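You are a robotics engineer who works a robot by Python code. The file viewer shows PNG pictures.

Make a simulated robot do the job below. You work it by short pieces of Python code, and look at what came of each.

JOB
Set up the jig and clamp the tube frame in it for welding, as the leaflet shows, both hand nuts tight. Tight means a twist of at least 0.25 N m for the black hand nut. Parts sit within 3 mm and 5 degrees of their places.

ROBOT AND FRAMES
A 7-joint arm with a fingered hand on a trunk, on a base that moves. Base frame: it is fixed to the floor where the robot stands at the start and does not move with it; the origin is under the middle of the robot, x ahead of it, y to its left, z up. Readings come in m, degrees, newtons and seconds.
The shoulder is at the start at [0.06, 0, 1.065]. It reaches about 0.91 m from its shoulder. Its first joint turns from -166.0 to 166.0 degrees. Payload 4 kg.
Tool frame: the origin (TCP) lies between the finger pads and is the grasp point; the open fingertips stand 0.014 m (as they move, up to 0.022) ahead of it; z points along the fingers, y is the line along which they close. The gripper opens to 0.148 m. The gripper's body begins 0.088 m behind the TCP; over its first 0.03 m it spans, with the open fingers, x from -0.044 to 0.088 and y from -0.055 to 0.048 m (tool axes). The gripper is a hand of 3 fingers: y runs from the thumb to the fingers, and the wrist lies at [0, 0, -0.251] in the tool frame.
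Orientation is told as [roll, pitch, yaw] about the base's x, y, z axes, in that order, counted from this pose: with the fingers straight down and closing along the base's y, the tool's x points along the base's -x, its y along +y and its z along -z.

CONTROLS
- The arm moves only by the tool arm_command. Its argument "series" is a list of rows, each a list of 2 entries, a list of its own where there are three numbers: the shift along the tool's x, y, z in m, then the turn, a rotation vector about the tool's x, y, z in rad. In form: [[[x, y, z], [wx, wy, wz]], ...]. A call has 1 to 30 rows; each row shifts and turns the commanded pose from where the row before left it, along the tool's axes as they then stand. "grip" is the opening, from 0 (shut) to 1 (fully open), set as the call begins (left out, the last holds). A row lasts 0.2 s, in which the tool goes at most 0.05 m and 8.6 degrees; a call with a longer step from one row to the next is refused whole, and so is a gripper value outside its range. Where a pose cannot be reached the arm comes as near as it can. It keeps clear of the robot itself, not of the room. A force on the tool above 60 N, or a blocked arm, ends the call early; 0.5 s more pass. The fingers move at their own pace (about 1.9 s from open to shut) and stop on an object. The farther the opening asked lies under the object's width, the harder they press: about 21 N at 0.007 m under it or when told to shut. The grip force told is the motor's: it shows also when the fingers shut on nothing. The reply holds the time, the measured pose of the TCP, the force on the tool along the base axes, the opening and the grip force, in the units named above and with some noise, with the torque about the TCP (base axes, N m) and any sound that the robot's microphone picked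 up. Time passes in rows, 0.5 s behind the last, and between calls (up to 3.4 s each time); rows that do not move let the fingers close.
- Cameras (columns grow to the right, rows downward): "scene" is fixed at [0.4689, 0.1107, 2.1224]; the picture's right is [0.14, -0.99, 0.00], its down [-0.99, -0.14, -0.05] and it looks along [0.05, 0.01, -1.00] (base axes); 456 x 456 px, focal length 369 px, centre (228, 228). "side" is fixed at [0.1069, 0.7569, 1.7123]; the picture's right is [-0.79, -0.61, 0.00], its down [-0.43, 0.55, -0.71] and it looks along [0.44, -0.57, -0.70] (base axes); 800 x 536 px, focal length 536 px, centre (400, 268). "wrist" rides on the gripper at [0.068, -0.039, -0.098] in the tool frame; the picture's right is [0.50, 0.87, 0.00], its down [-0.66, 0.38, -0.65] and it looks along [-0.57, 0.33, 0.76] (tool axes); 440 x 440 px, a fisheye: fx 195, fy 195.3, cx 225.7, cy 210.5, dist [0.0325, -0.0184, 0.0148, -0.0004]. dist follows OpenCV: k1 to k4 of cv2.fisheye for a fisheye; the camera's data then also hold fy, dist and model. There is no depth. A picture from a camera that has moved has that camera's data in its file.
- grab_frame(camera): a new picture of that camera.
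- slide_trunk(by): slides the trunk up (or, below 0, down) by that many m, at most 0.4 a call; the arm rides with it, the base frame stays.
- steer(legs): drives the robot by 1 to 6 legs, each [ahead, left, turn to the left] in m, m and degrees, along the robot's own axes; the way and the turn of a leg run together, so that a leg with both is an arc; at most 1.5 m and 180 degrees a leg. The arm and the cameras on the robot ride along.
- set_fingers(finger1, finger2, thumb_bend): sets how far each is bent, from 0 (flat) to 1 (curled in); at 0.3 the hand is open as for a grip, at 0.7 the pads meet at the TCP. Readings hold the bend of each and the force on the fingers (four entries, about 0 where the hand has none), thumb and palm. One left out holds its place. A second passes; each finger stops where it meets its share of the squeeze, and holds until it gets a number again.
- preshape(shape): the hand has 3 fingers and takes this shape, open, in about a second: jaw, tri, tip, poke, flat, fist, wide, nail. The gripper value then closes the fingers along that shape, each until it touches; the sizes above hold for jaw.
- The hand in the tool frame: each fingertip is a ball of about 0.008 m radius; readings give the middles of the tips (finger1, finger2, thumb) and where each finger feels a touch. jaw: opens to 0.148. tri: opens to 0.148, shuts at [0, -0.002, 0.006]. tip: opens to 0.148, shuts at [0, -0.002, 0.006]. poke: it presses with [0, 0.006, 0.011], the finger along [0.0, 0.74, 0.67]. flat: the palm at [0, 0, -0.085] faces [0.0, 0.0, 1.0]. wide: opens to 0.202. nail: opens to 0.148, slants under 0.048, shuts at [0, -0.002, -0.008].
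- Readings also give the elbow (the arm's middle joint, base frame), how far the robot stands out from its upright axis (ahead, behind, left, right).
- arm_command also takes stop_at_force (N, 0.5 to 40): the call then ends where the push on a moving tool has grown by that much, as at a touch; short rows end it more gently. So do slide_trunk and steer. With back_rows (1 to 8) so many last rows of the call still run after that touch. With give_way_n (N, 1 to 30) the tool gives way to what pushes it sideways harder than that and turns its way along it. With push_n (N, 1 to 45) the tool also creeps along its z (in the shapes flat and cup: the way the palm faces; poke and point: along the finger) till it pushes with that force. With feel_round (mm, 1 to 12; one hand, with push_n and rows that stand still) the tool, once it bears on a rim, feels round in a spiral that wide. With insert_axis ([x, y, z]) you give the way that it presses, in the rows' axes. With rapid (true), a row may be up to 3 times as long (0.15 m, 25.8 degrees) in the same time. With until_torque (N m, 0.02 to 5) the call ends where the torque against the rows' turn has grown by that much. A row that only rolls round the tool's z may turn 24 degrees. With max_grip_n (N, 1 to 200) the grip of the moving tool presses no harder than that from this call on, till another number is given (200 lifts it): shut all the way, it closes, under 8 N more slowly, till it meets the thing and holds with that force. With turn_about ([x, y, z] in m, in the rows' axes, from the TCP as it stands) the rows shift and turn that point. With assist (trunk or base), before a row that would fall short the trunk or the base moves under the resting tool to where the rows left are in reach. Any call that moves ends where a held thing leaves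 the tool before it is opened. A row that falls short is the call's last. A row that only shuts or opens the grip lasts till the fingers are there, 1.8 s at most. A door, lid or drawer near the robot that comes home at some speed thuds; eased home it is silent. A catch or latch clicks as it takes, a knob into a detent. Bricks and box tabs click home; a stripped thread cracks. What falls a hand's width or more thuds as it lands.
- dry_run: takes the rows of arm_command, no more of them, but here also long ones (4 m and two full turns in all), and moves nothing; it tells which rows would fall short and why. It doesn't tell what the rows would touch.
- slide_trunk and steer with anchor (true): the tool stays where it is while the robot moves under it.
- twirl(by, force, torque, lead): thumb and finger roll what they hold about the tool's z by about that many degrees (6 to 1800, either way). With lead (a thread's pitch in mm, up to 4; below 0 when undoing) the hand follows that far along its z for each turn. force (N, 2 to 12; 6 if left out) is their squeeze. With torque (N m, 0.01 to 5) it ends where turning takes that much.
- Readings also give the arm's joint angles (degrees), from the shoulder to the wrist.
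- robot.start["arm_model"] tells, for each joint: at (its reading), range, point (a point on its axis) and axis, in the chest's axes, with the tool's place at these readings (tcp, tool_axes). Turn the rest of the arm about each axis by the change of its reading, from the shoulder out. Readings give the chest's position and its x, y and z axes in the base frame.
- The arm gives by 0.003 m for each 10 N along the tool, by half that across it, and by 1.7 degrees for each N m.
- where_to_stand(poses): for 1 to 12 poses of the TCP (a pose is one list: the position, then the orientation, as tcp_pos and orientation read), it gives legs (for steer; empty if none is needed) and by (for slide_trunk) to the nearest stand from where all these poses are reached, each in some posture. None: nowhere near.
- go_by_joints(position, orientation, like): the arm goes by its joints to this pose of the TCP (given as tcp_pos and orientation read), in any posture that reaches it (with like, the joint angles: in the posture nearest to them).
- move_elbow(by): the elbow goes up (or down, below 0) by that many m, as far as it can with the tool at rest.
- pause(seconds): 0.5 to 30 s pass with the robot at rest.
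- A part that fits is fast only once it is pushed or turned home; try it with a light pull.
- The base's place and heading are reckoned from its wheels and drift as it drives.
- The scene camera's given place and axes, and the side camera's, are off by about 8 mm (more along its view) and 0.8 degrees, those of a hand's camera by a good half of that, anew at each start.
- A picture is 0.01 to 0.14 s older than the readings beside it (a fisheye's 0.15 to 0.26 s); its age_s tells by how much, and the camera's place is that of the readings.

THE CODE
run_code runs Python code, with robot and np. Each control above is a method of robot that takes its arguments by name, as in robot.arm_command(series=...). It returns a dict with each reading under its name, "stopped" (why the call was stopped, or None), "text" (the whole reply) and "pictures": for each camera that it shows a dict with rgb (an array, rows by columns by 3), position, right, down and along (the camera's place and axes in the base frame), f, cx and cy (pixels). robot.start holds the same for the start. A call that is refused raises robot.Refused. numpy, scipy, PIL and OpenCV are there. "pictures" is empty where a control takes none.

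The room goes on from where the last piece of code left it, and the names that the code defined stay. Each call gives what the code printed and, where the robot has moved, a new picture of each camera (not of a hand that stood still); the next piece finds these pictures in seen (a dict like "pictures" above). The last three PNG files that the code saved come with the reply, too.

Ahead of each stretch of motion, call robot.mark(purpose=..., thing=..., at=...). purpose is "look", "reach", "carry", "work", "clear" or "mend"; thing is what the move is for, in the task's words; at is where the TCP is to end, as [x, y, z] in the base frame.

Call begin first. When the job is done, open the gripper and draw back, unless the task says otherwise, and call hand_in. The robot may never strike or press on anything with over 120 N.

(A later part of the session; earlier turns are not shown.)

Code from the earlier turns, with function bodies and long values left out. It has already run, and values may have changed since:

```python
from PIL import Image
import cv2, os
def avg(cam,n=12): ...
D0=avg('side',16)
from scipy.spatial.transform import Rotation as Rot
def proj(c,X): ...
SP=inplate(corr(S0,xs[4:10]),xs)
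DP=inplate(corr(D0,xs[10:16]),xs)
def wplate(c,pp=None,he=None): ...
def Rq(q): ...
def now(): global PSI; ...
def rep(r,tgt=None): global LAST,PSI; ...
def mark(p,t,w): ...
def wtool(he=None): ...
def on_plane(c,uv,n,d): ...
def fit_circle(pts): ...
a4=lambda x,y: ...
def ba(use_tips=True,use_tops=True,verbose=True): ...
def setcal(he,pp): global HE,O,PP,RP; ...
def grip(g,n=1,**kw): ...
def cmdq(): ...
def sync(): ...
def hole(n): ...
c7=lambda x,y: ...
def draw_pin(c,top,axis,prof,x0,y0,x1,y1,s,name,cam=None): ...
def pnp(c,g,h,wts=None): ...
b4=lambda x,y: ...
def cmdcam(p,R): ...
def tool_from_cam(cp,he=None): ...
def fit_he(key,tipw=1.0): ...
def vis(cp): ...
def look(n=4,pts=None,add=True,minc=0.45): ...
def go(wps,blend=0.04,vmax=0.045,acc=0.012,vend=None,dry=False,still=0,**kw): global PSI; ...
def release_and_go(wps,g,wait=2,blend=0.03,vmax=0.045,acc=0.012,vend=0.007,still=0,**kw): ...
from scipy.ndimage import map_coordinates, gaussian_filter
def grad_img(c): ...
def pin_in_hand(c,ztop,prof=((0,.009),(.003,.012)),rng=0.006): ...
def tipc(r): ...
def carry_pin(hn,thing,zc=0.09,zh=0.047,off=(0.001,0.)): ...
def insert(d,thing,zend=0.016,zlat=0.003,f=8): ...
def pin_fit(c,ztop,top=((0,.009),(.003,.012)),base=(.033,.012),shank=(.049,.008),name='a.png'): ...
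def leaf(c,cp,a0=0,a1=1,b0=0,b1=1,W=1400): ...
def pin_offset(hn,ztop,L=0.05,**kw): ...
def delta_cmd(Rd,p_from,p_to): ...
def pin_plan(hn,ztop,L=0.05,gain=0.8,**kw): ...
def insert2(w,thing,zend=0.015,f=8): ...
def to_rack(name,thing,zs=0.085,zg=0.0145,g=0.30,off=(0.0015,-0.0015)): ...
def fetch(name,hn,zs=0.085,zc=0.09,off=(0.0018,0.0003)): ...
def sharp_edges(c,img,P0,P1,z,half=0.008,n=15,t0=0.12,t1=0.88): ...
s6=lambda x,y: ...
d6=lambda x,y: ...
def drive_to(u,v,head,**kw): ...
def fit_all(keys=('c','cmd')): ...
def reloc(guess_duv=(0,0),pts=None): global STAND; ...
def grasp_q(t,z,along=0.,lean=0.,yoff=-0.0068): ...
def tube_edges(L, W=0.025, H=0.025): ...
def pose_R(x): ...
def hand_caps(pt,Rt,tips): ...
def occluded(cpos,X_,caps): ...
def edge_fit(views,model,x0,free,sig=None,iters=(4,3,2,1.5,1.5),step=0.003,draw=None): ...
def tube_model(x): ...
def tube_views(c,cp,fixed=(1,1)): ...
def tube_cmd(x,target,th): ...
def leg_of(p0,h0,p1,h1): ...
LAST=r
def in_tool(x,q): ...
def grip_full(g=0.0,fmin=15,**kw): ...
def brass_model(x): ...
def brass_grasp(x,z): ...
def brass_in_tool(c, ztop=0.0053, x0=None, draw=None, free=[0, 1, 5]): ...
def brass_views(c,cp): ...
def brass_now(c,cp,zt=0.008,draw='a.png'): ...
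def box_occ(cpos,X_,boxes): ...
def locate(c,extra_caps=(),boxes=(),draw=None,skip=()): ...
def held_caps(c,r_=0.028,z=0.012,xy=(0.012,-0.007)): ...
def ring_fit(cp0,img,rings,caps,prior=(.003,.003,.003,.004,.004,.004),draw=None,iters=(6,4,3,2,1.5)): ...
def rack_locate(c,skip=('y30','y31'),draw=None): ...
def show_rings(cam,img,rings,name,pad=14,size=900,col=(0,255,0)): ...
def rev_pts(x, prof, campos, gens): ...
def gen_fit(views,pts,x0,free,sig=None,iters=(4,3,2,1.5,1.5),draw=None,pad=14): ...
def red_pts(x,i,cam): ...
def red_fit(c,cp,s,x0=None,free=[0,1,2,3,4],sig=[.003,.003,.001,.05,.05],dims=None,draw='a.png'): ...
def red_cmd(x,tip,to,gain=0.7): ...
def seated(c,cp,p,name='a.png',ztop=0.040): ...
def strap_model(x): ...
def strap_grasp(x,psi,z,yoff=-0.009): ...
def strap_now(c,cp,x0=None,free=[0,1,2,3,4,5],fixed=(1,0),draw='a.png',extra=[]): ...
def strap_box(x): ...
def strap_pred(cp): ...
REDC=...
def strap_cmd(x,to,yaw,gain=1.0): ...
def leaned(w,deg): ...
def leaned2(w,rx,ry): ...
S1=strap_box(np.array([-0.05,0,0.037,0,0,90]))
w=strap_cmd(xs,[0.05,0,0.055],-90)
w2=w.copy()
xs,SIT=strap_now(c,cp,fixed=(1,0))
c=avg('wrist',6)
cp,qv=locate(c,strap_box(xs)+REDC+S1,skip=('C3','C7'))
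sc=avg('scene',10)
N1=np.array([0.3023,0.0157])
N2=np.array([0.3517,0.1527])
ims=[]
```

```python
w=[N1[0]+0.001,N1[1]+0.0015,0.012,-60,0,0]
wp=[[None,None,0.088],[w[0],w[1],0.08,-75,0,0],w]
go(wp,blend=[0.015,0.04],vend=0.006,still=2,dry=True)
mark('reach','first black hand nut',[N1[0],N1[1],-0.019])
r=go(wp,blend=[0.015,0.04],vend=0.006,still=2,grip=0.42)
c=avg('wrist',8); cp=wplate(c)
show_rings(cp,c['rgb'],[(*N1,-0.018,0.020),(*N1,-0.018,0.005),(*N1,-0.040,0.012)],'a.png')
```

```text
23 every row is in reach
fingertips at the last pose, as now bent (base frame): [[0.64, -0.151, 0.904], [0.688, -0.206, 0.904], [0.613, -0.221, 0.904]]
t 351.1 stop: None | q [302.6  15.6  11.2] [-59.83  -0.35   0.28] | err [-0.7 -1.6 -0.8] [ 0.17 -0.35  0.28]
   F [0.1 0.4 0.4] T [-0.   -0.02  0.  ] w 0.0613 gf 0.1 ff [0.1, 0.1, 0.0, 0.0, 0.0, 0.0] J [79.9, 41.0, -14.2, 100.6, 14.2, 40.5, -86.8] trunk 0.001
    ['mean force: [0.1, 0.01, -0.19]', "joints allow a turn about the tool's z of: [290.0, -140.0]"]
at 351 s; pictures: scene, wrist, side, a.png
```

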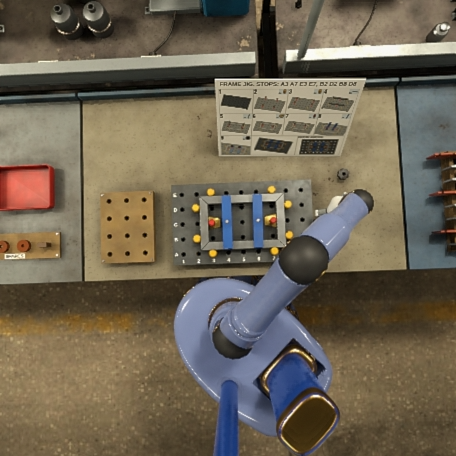

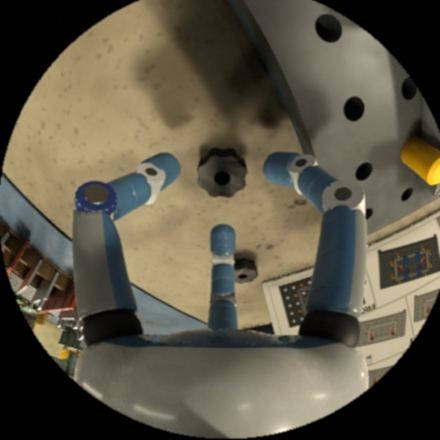

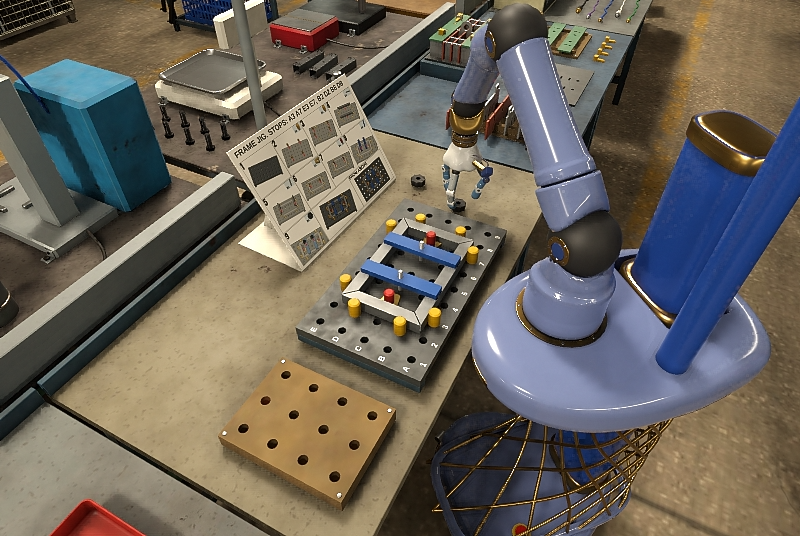

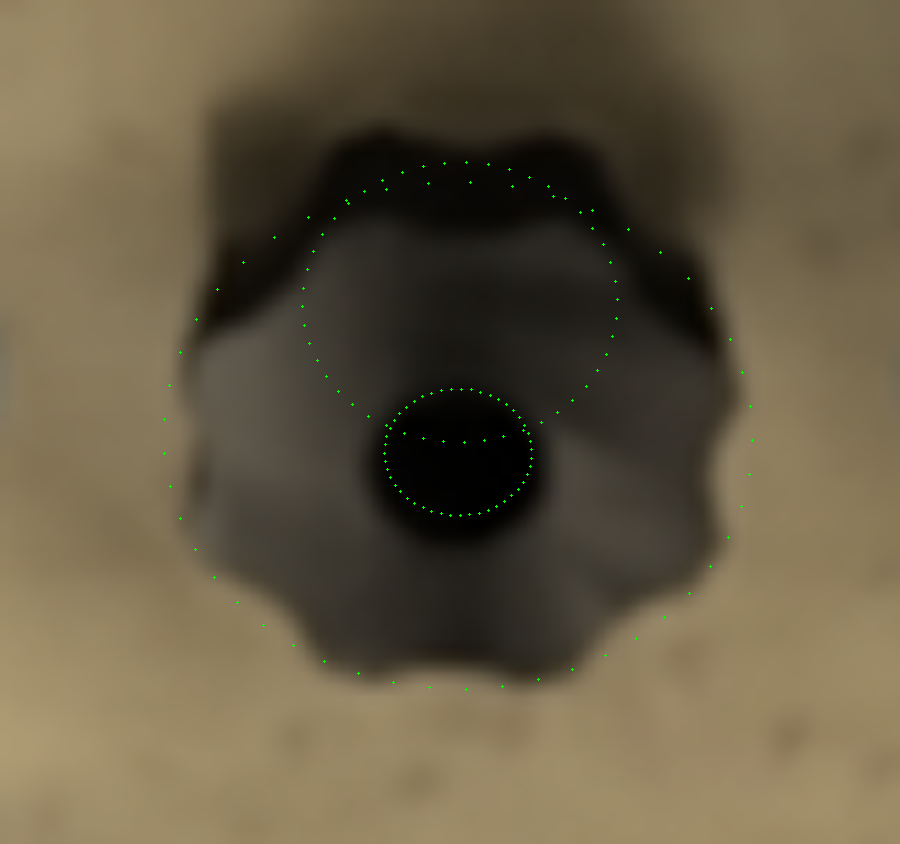

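```python
def nut_pts(x,i,cam,bottom=True):
    # x: top u,v,z, roll,pitch,phase(deg), r0, a, hole r, wall height
    R=Rot.from_euler('xy',x[3:5],degrees=True).as_matrix(); r0,a,rh,hh=x[6:10]
    t=np.radians(np.arange(0,360,4.)); ph=np.radians(x[5]); T=t+ph
    r_=r0+a*np.cos(8*t); dr=-8*a*np.sin(8*t); P_=np.c_[r_*np.cos(T),r_*np.sin(T),0*T]; D_=np.c_[dr*np.cos(T)-r_*np.sin(T),dr*np.sin(T)+r_*np.cos(T),0*T]; D_/=np.linalg.norm(D_,axis=1)[:,None]
    t2=np.radians(np.arange(0,360,10.)); H=np.c_[rh*np.cos(t2),rh*np.sin(t2),0*t2]; DH=np.c_[-np.sin(t2),np.cos(t2),0*t2]
    d=np.array(cam['position'])-NUT0[:3]; az=np.arctan2(d[1],d[0]); k=np.cos(t+np.radians(NUT0[5])-az)>0.6
    P2=P_[k]-[0,0,hh]
    return x[:3]+np.vstack([P_,H,P2])@R.T, np.vstack([D_,DH,D_[k]])@R.T
SCN=np.array([1000,1000,1000,1,1,1,1000,1000,1000,1000])
def nut_fit(c,cp,x0,free,sig=None,scan=True,draw='a.png',side=None):
    global NUT0
    pt,Rt=tool_from_cam(cp); caps,body=hand_caps(pt,Rt,LAST['fingertips']); caps=[(a,b,0.0095) for a,b,_ in caps]; x0=np.array(x0,float)
    if scan:
        g=grad_img(c); best=(0,0)
        for ph in np.arange(0,45,1.5):
            x0[5]=ph; NUT0=x0; P_,_=nut_pts(x0,0,cp); P_=P_[:90]; P_=P_[~occluded(cp['position'],P_,caps)]; p=proj(cp,P_)-.5; best=max(best,(map_coordinates(g,[p[:,1],p[:,0]],order=1).mean(),ph))
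        x0[5]=best[1]
    NUT0=x0.copy(); V=[(cp,c['rgb'],caps,0.4)]+([(DP,side['rgb'],caps+body,0.6)] if side is not None else [])
    x,sd,n=gen_fit(V,nut_pts,x0,free,sig,iters=(3,2.5,2,1.5,1.5),draw=draw)
    print('  nut',np.round(x*SCN,1),n,'sd',np.round(sd*SCN[free],2),'in tool',np.round(Rt.T@(x[:3]-pt)*1000,1)); return x
xn=nut_fit(c,cp,[N1[0]+0.0005,N1[1]+0.001,-0.018,0,0,0,0.0183,0.001,0.0058,0.014],[0,1,5,6,7,8,9])
```

```text
nut [302.9  16.6 -18.    0.    0.   35.4  18.4   1.2   6.1  14.8] [153] sd [0.06 0.06 0.4  0.05 0.06 0.07 0.31] in tool [-1.   0.8 29.2]
at 351 s; pictures: a.png
```

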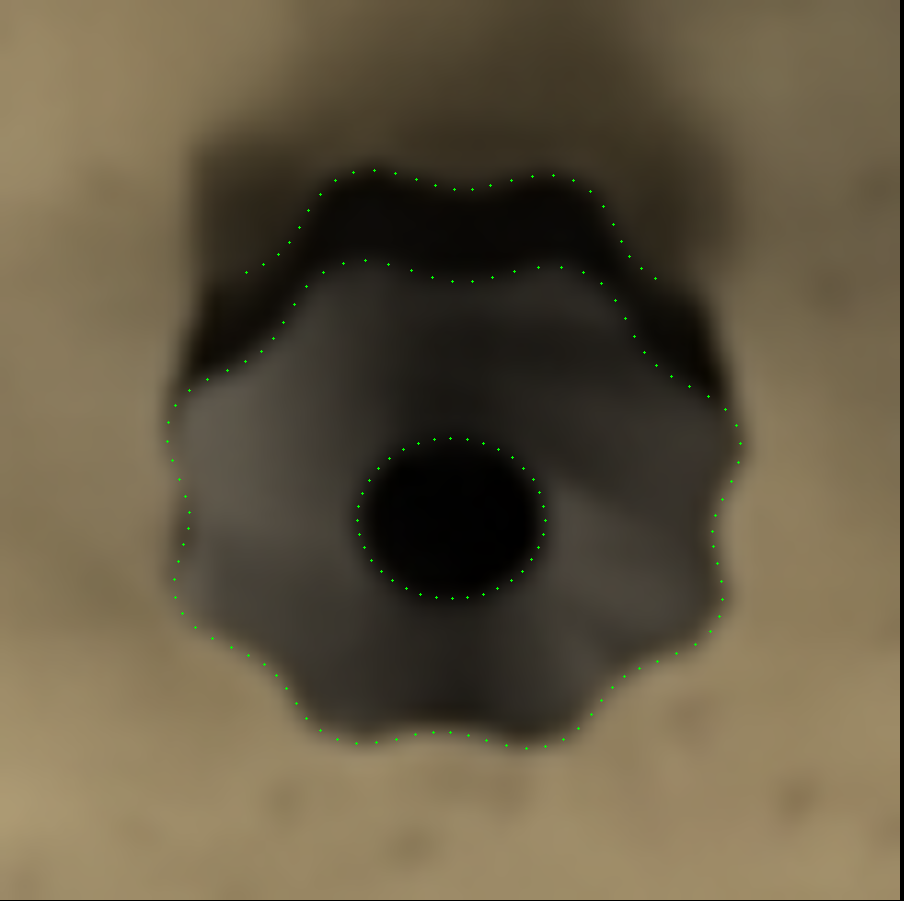

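```python
NUTD=list(xn[6:10]); m=now(); w=cmdq(); w[:3]+=np.array([xn[0],xn[1],-0.0183])-m[:3]; print(np.round(w,4))
mark('reach','first black hand nut',w[:3])
r=go([list(w)],vmax=0.01,acc=0.005,vend=0.003,still=1)
c=avg('wrist',4); cp=wplate(c); xn=nut_fit(c,cp,xn,[0,1,2,5],scan=False,draw=None)
```

```text
[  0.3036   0.0182  -0.0175 -60.       0.       0.    ]
t 352.8 stop: None | q [302.5  15.2 -18.2] [-59.81  -0.33   0.34] | err [-1.1 -3.1 -0.6] [ 0.19 -0.33  0.34]
   F [-0.4 -1.  -0.3] T [ 0.01 -0.    0.02] w 0.0613 gf 0.1 ff [0.0, 0.0, 0.0, 0.0, 0.1, 0.0] J [80.8, 44.6, -13.0, 100.3, 15.1, 37.1, -87.4] trunk 0.001
    ["joints allow a turn about the tool's z of: [290.0, -140.0]"]
  nut [302.3  15.3 -17.1   0.    0.   35.7  18.4   1.2   6.1  14.8] [149] sd [0.11 0.17 0.25 0.47] in tool [ 0.1  0.2 -1.1]
at 353 s; pictures: scene, wrist, side
```

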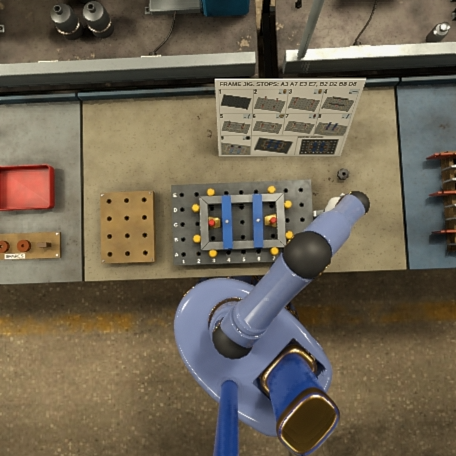

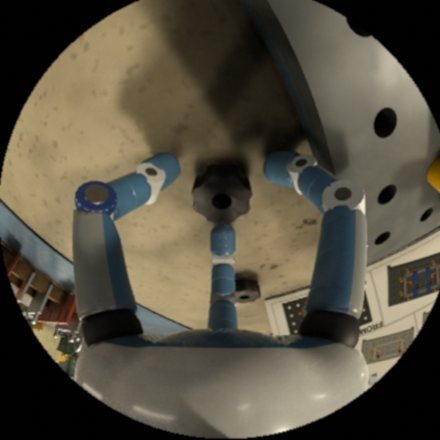

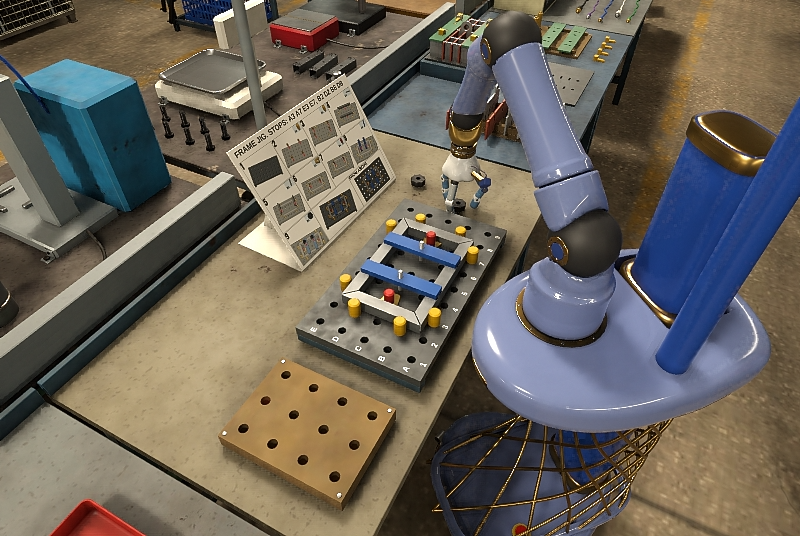

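```python
w=cmdq(); w[2]+=0.0006
r=go([list(w)],vmax=0.004,acc=0.004,still=4,grip=0.0,max_grip_n=16)
print(np.round(np.array(LAST['fingertips'])*1000,1))
c=avg('wrist',4); cp=wplate(c); xn=nut_fit(c,cp,xn,[0,1,2,3,4,5],sig=[.002,.002,.001,3,3,10],scan=False)
wp=[[None,None,0.098],[-0.049,0.002,0.098,75,0,0],[None,None,0.084]]
go(wp,blend=[0.06,0.012],vend=0.004,still=2,dry=True)
```

```text
t 354.7 stop: None | q [301.9  16.2 -17.1] [-59.72  -0.26   0.19] | err [-1.7 -2.  -0.1] [ 0.28 -0.26  0.19]
   F [-0.2  0.3  0.6] T [-0.01  0.01 -0.02] w 0.0325 gf 11.1 ff [10.0, 10.4, 0.0, 0.1, 10.2, 0.1] J [80.6, 44.4, -13.0, 100.5, 15.0, 37.1, -87.3] trunk 0.001
    ['mean force: [-0.22, -0.07, 0.13]', 'touch: [[0.0179, 0.0107, 0.0057], [-0.0167, 0.0115, 0.0055], [0.0003, -0.0172, 0.0059]]', "joints allow a turn about the tool's z of: [290.0, -140.0]"]
[[ 23.2  12.9   5.2]
 [-20.8  12.5   5.8]
 [ -0.2 -22.2   6.2]]
  nut [302.   13.2 -14.6  -0.1 -14.9  30.5  18.4   1.2   6.1  14.8] [84] sd [0.24 0.3  0.55 0.85 1.57 1.09] in tool [ 1.4 -2.6 -2.4]
28 every row is in reach
fingertips at the last pose, as now bent (base frame): [[0.556, 0.13, 0.977], [0.56, 0.173, 0.976], [0.593, 0.15, 0.976]]
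at 355 s; pictures: scene, wrist, side, a.png
```

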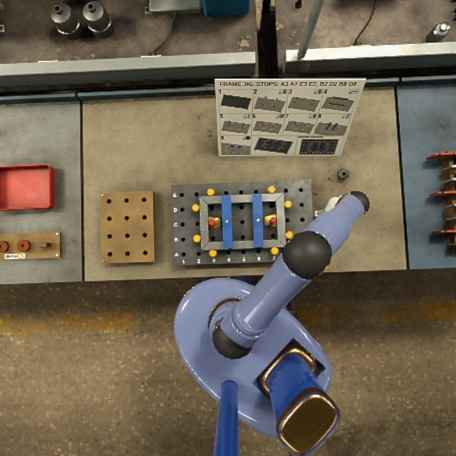

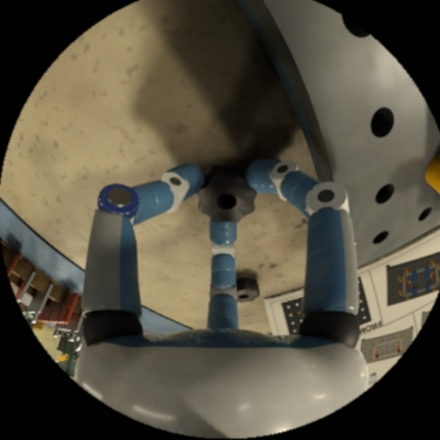

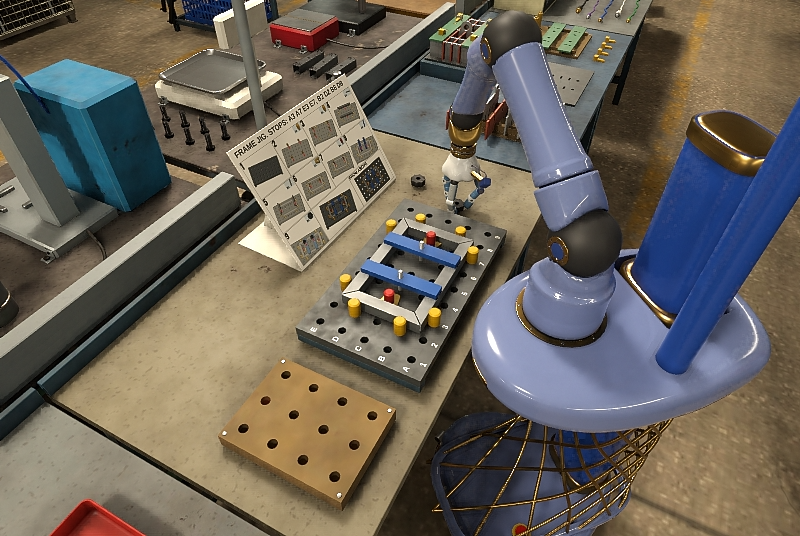

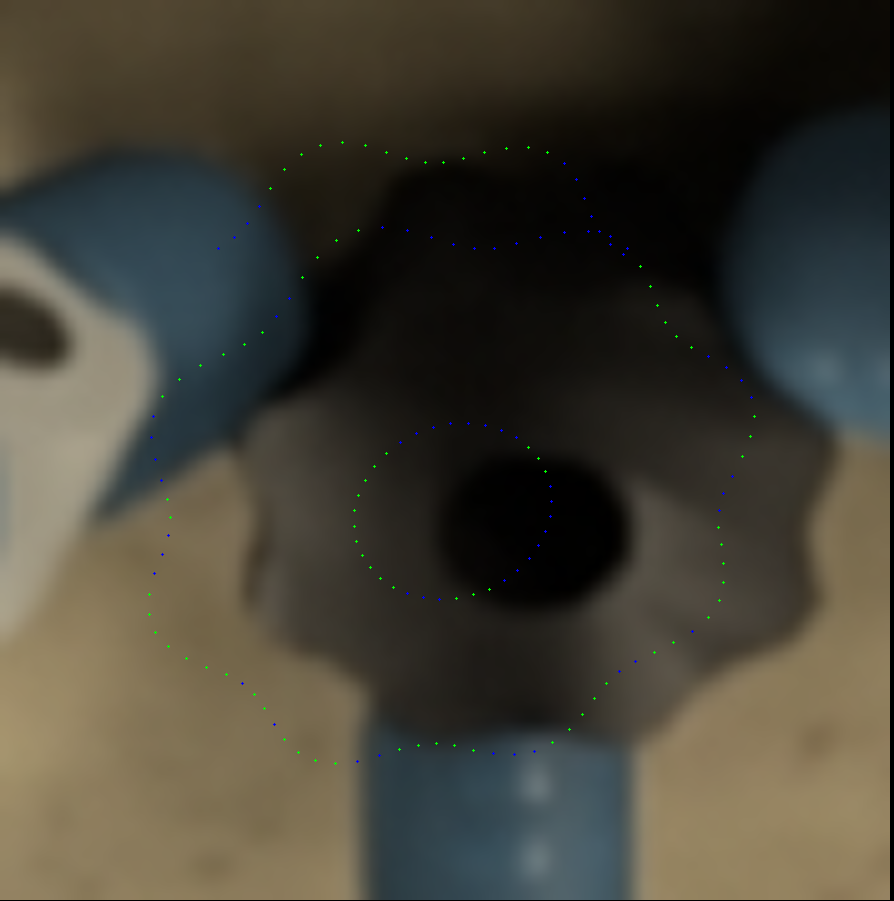

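```python
def boost(c):
    d=dict(c); d['rgb']=255*(np.clip(c['rgb'],0,255)/255.)**0.55; return d
def nut_scan(c,cp,x0,rng=0.005):
    global NUT0
    pt,Rt=tool_from_cam(cp); caps,body=hand_caps(pt,Rt,LAST['fingertips']); caps=[(a,b,0.0095) for a,b,_ in caps]; g=grad_img(c); g=np.minimum(g,np.percentile(g[150:240,180:270],85)); best=(0,); x=np.array(x0,float)
    for ph in np.arange(0,45,3.):
        x[5]=ph; NUT0=x; P_,_=nut_pts(x,0,cp); P_=P_[:126]; k=~occluded(cp['position'],P_,caps); k[90:]=True; P_=P_[k]
        for du in np.arange(-rng,rng+1e-6,0.0005):
            for dv in np.arange(-rng,rng+1e-6,0.0005):
                p=proj(cp,P_+[du,dv,0])-.5; best=max(best,(map_coordinates(g,[p[:,1],p[:,0]],order=1).mean(),du,dv,ph))
    x[0]+=best[1]; x[1]+=best[2]; x[5]=best[3]; return x
def nut_now(c,cp,ztool=-0.0005,draw='a.png',side=None,sig=[.002,.002,.001,2,2,10],top=None):
    pt,Rt=tool_from_cam(cp); cb=boost(c); p=pt+Rt@[0,0,ztool] if top is None else top
    x0=nut_scan(cb,cp,np.r_[p,0,0,0,NUTD]); return nut_fit(cb,cp,x0,[0,1,2,3,4,5],sig=sig,scan=False,draw=draw,side=None if side is None else boost(side))
xn=nut_now(c,cp,draw='b.png')
pt,Rt=tool_from_cam(cp); NIT=Rt.T@(xn[:3]-pt)
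off=Rq(np.array([0,0,0,75,0,0.]))@NIT; wp=[[None,None,0.098],[-0.049-off[0],0.002-off[1],0.098,75,0,0],[None,None,0.084]]
mark('carry','first black hand nut',[-0.05,0,0.075])
r=go(wp,blend=[0.06,0.012],vend=0.004,still=2)
S2=strap_box(np.array([0.05,0,0.037,0,0,90]))
c=avg('wrist',8); cp,qv=locate(c,held_caps(c,0.024,0.008,NIT[:2])+REDC+S1+S2,skip=('C3','C7')); s=avg('side',6)
xn=nut_now(c,cp,side=s)
```

```text
nut [299.4  18.7 -17.1   0.2  -0.5  37.   18.4   1.2   6.1  14.8] [139] sd [0.13 0.19 0.29 0.44 0.52 0.49] in tool [0.8 3.4 0. ]
t 360.6 stop: None | q [-50.    4.6  84.4] [75.02 -0.01 -0.09] | err [-1.1 -0.9  0.4] [ 0.02 -0.01 -0.09]
   F [-0.1 -0.2  0.2] T [ 0.01 -0.01 -0.02] w 0.032 gf 11.3 ff [11.9, 10.9, 0.0, 0.0, 9.1, 0.0] J [59.8, 12.5, 18.4, 132.6, -6.8, 35.7, -156.1] trunk 0.001
    ['mean force: [-0.02, 0.29, -0.44]', 'touch: [[0.0178, 0.0121, 0.0064], [-0.0145, 0.012, 0.0057], [0.0009, -0.0164, 0.0057]]', "joints allow a turn about the tool's z of: [360.0, -70.0]"]
  locate n 216 vis [-49.4   4.1  84.8] [74.89  0.29  0.06] vis-cmd [-0.5 -1.4  0.8] vis-read [ 0.6 -0.5  0.3]
  nut [-49.8  -0.7  84.1   0.5   1.7  37.2  18.4   1.2   6.1  14.8] [132, 96] sd [0.11 0.07 0.15 0.51 0.41 0.48] in tool [0.9 4.7 0.7]
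at 361 s; pictures: scene, wrist, side, b.png, a.png
```

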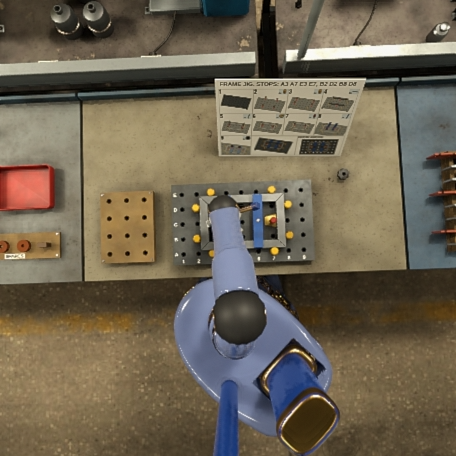

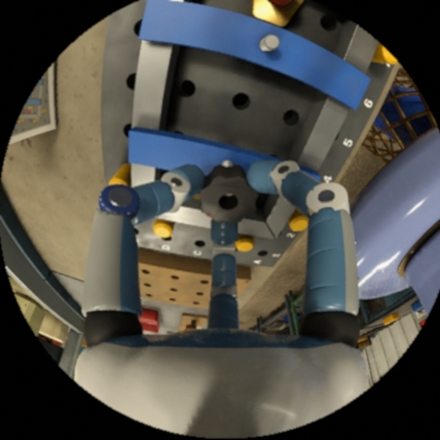

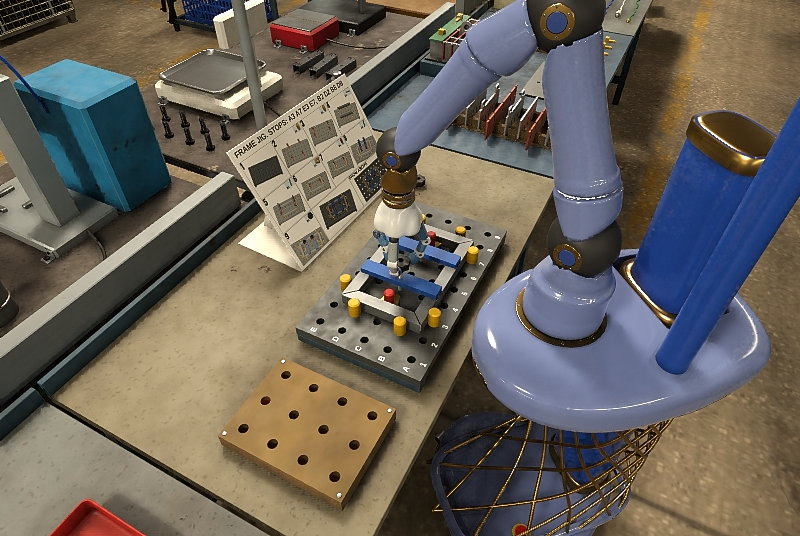

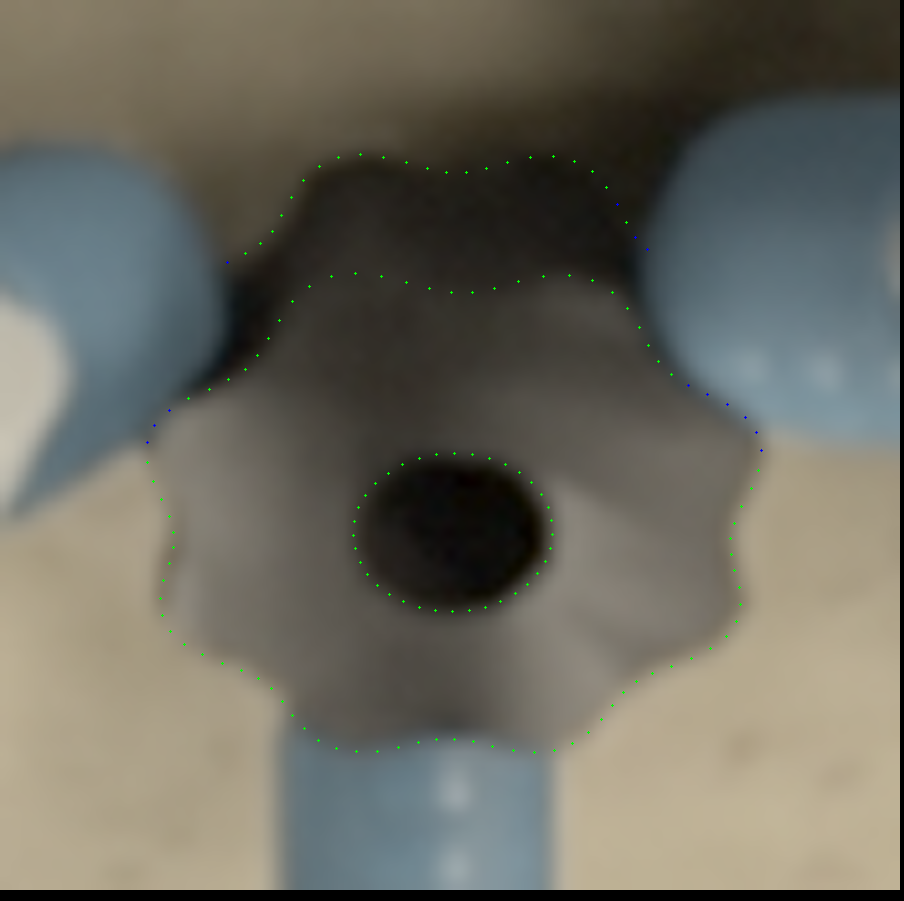

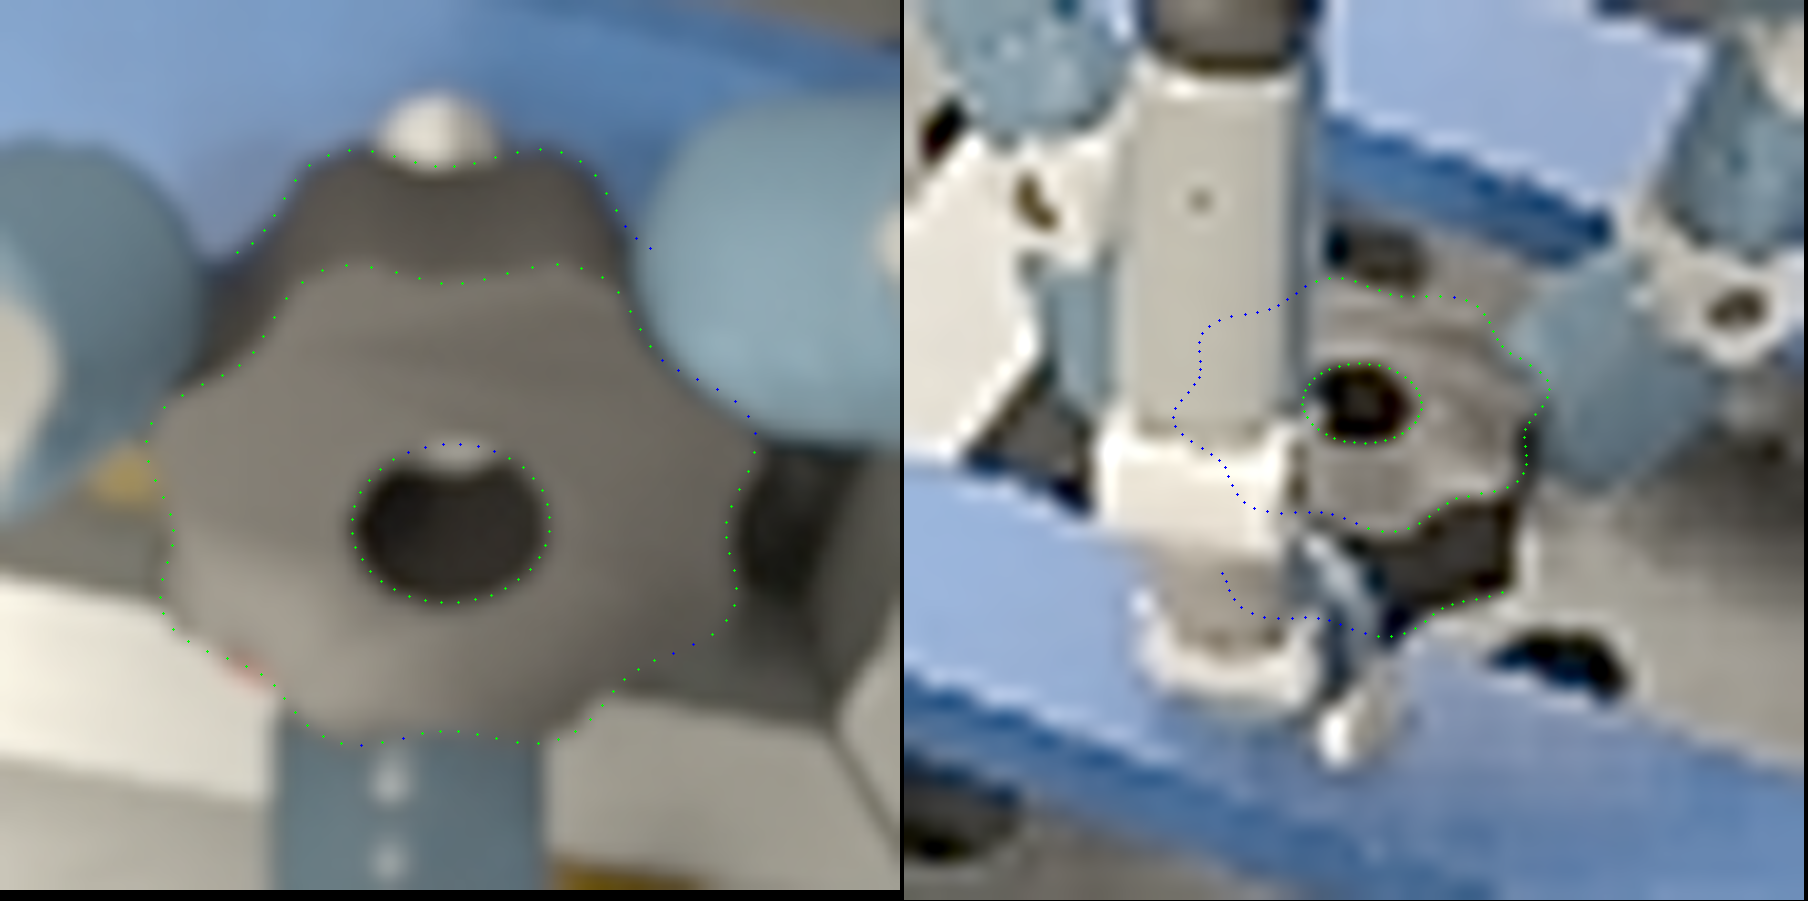

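```python
def nut_cmd(x,to,gain=0.6):
    R=Rot.from_euler('xy',x[3:5],degrees=True); Rd=Rot.from_rotvec(-gain*R.as_rotvec()).as_matrix(); b=x[:3]+R.apply([0,0,-0.022]); w=delta_cmd(Rd,b,to); print('  bottom',np.round(b*1000,1),'move',np.round((w-cmdq())[:3]*1000,1),np.round(w[3:],1)); return w
w=nut_cmd(xn,[-0.05,0,0.057],gain=0.4); w2=w.copy(); w2[2]-=0.019
mark('carry','first black hand nut',[w[0],w[1],0.072])
r=go([list(w),list(w2)],blend=0.001,vmax=0.0025,acc=0.002,stop_at_force=4)
c=avg('wrist',8); cp,qv=locate(c,held_caps(c,0.024,0.008,NIT[:2])+REDC+S1+S2,skip=('C3','C7')); s=avg('side',6)
xn=nut_now(c,cp,side=s); print(np.round(np.array(LAST['fingertips'])*1000,1))
```

```text
bottom [-50.4  -0.5  62.1] move [ 0.2  0.6 -5.1] [75.  -0.2 -0.7]
t 363.2 stop: stopped in row 10: the force on the tool | q [-49.5   3.6  65.4] [74.94 -0.11 -0.54] | err [-0.8 -2.5  5.5] [-0.06  0.07  0.13]
   F [0.1 0.2 0.9] T [-0.03  0.02 -0.01] w 0.0321 gf 15.8 ff [15.9, 15.4, 0.0, 0.1, 11.6, 0.0] J [58.3, 15.5, 17.3, 133.3, -9.6, 32.3, -153.3] trunk 0.001
    ['touch: [[0.0175, 0.013, 0.0049], [-0.0158, 0.011, 0.0061], [0.002, -0.0154, 0.0051]]', "joints allow a turn about the tool's z of: [360.0, -70.0]", '']
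  locate n 202 vis [-49.1   4.7  65.4] [74.8   0.1  -0.47] vis-cmd [-0.3 -1.4  0. ] vis-read [0.5 1.1 0. ]
  nut [-49.4  -0.2  65.1  -0.3   0.7  34.9  18.4   1.2   6.1  14.8] [135, 97] sd [0.1  0.07 0.14 0.49 0.36 0.4 ] in tool [1.  4.8 0.3]
[[ 23.1  14.8   6.3]
 [-19.9  12.9   5.8]
 [ -0.9 -20.6   5.4]]
at 363 s; pictures: scene, wrist, side, a.png
```

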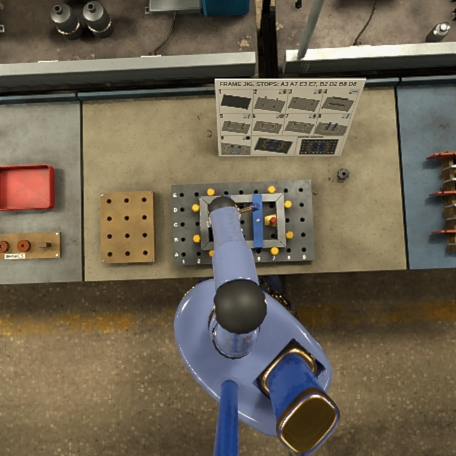

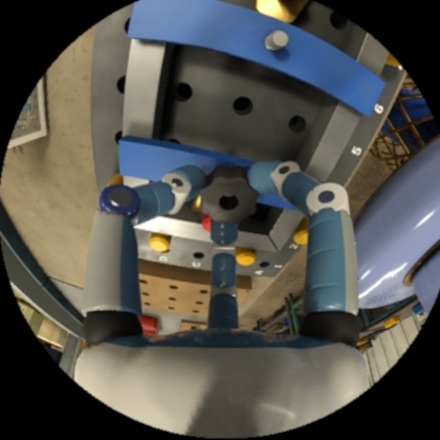

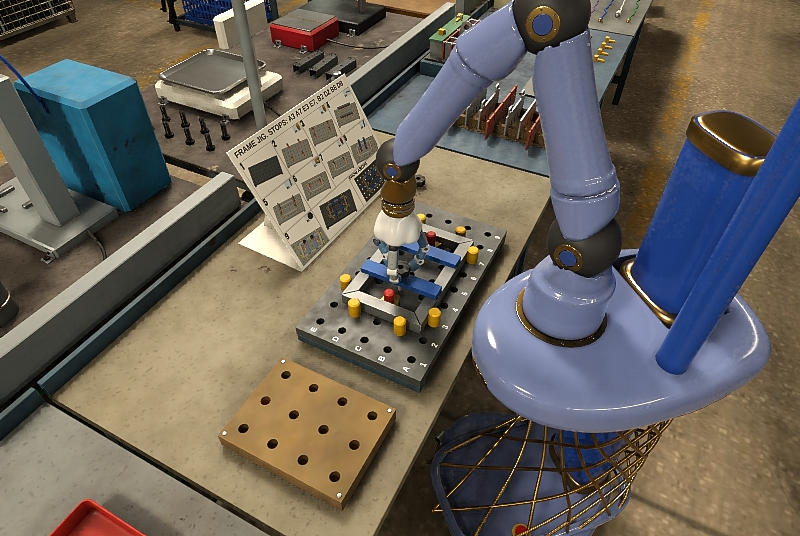

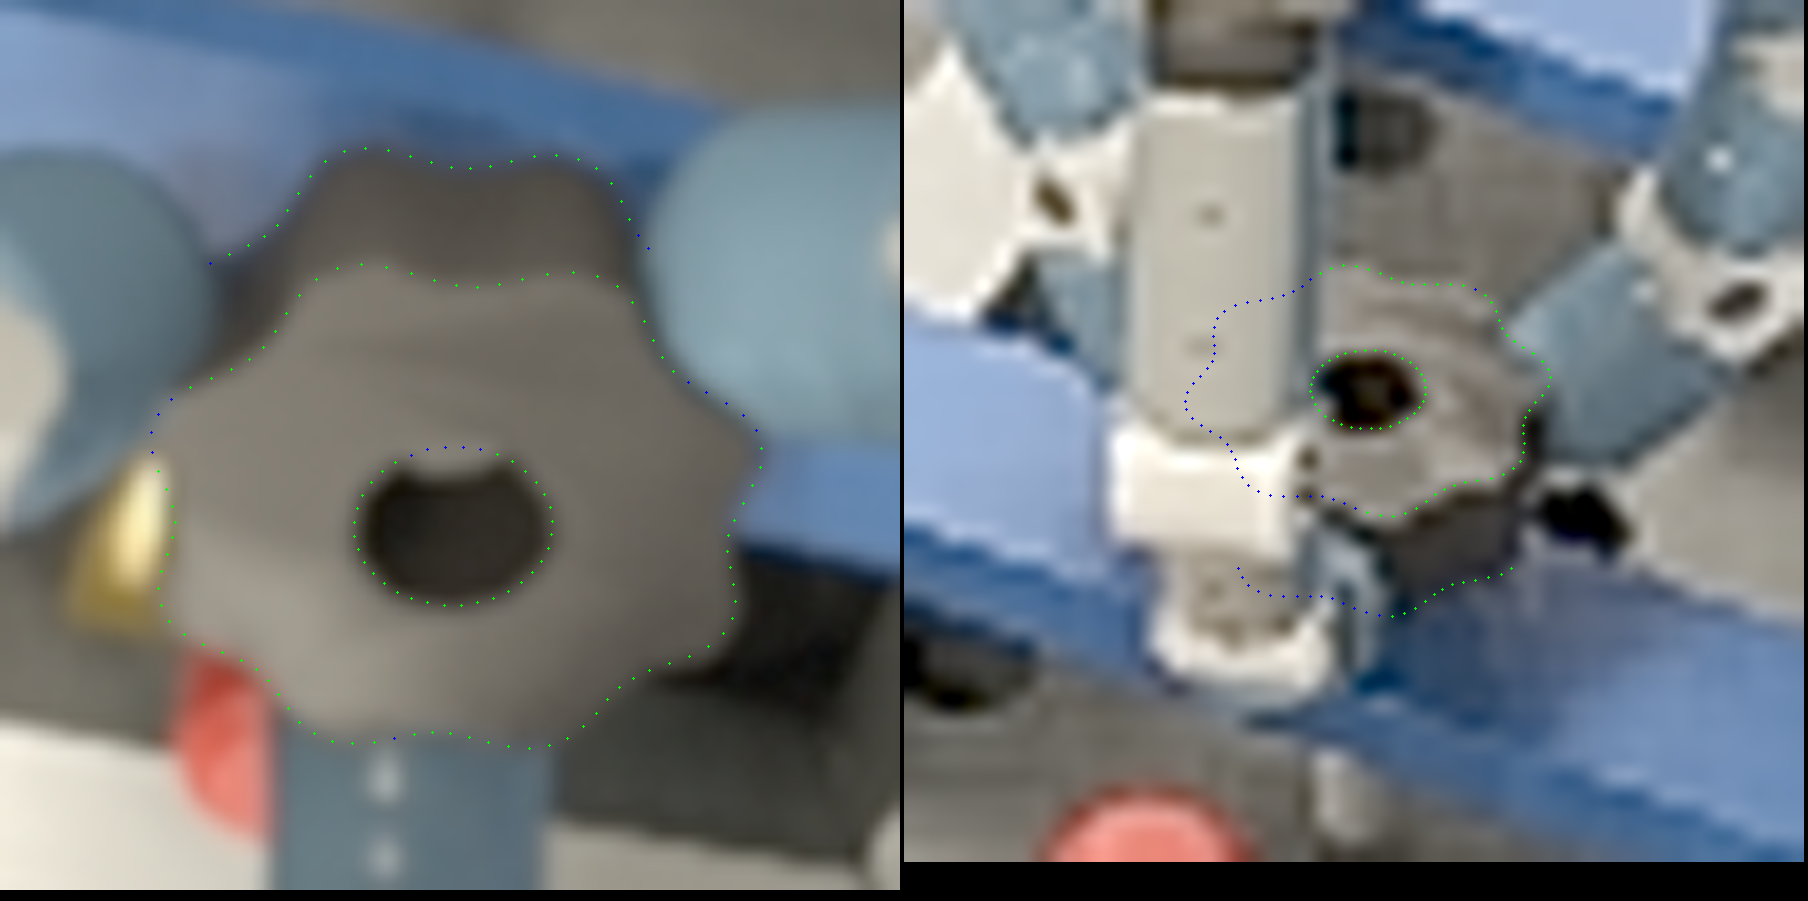

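```python
def roll_rows(deg,dz=0.0,vmax=22.,ramp=(7,15)):
    s=np.sign(deg); d=abs(deg); n=int(np.ceil(max(d-2*sum(ramp),0)/vmax)); a=np.array(list(ramp)+[vmax]*n+list(ramp[::-1]),float); a*=d/a.sum()
    return [[[0,0,float(dz*k/d)],[0,0,float(s*np.radians(k))]] for k in a]
pt,Rt=tool_from_cam(cp); NIT=Rt.T@(np.array([-0.05,0,xn[2]])-pt); print(np.round(NIT*1000,1))
rows=roll_rows(305,0.0008)
try: print(robot.dry_run(series=rows)['text'])
except Exception as e: print(e)
mark('work','first black hand nut',[-0.05,0,0.063])
z0=xn[2]; psi0=now()[3]
r=robot.arm_command(series=rows,turn_about=[float(NIT[0]),float(NIT[1]),0.0],push_n=3,until_torque=0.25)
PSI=psi0-305; sync(); rep(r); print(np.round(np.array(LAST['fingertips'])*1000,1))
```

```text
[0.3 4.8 0.3]
every row is in reach
fingertips at the last pose, as now bent (base frame): [[0.583, 0.126, 0.956], [0.552, 0.156, 0.956], [0.588, 0.168, 0.957]]
t 366.9 stop: None | q [-54.8   2.9  64.1] [-230.1    -0.25   -0.8 ] 
   F [ 0.9 -1.5 -0.2] T [-0.01 -0.06  0.  ] w 0.0326 gf 12.3 ff [15.6, 14.0, 0.0, 0.1, 10.0, 0.0] J [-1.0, 21.1, -47.3, 133.6, 26.1, 34.9, 118.9] trunk 0.001
    ['touch: [[0.0186, 0.0126, 0.0059], [-0.0143, 0.0127, 0.0051], [0.0018, -0.0153, 0.0051]]', "joints allow a turn about the tool's z of: [90.0, -360.0]"]
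[[ 24.2  15.    5.7]
 [-19.3  14.4   4.6]
 [  0.2 -18.9   4.5]]
at 367 s; pictures: scene, wrist, side
```

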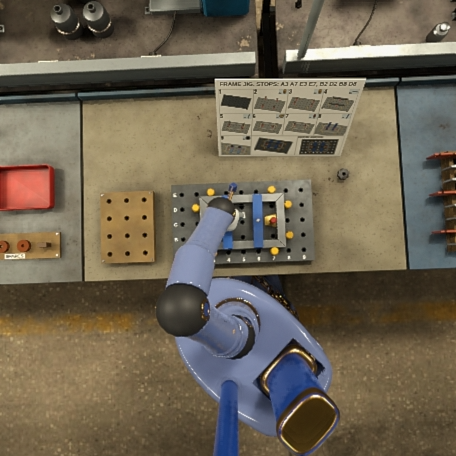

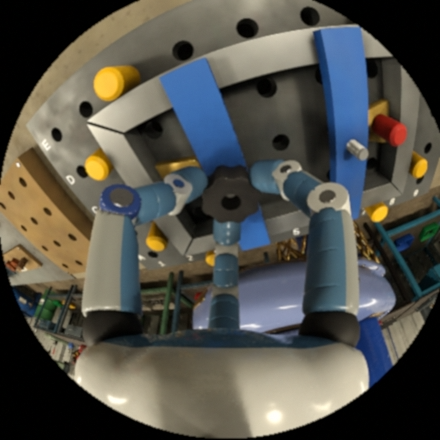

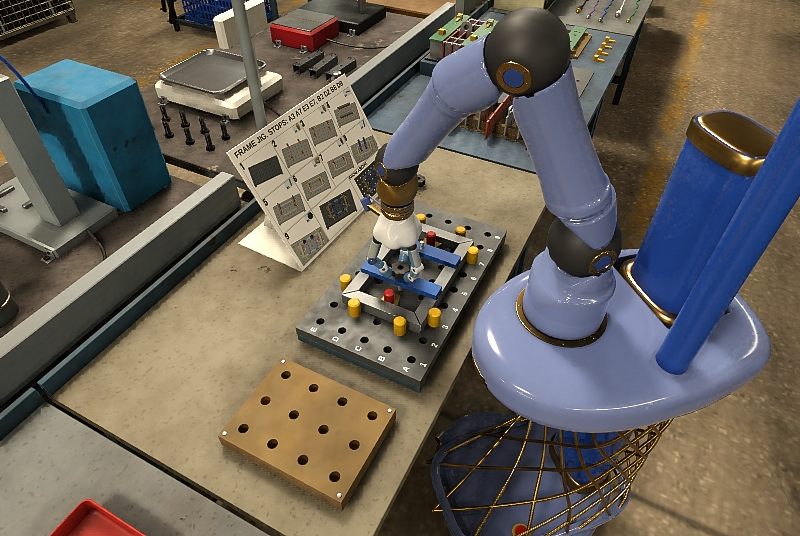

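```python
def nut_check(u,side=True,draw='a.png',other=()):
    c=avg('wrist',8); cp0=wplate(c); pt,Rt=tool_from_cam(cp0); top=np.array([u,0,xn[2]])
    cp,qv=locate(c,[(top-[0,0,0.008],top-[0,0,0.0081],0.024)]+REDC+S1+S2+list(other),skip=('C3','C7')); s=avg('side',6) if side else None
    x=nut_now(c,cp,side=s,top=top,draw=draw,sig=[.0007,.0007,.003,1,1,10]); return c,cp,qv,x
c,cp,qv,xn=nut_check(-0.05)
```

```text
locate n 384 vis [-55.1   3.9  63.9] [-229.83   -0.32   -0.65] vis-cmd [-0.3  1.  -0.2] vis-read [-0.3  1.  -0.2]
  nut [-50.    0.4  63.5  -0.9   0.5   1.8  18.4   1.2   6.1  14.8] [136, 122] sd [0.07 0.1  0.14 0.33 0.49 0.47] in tool [1.7 6.  0.5]
at 367 s; pictures: a.png
```

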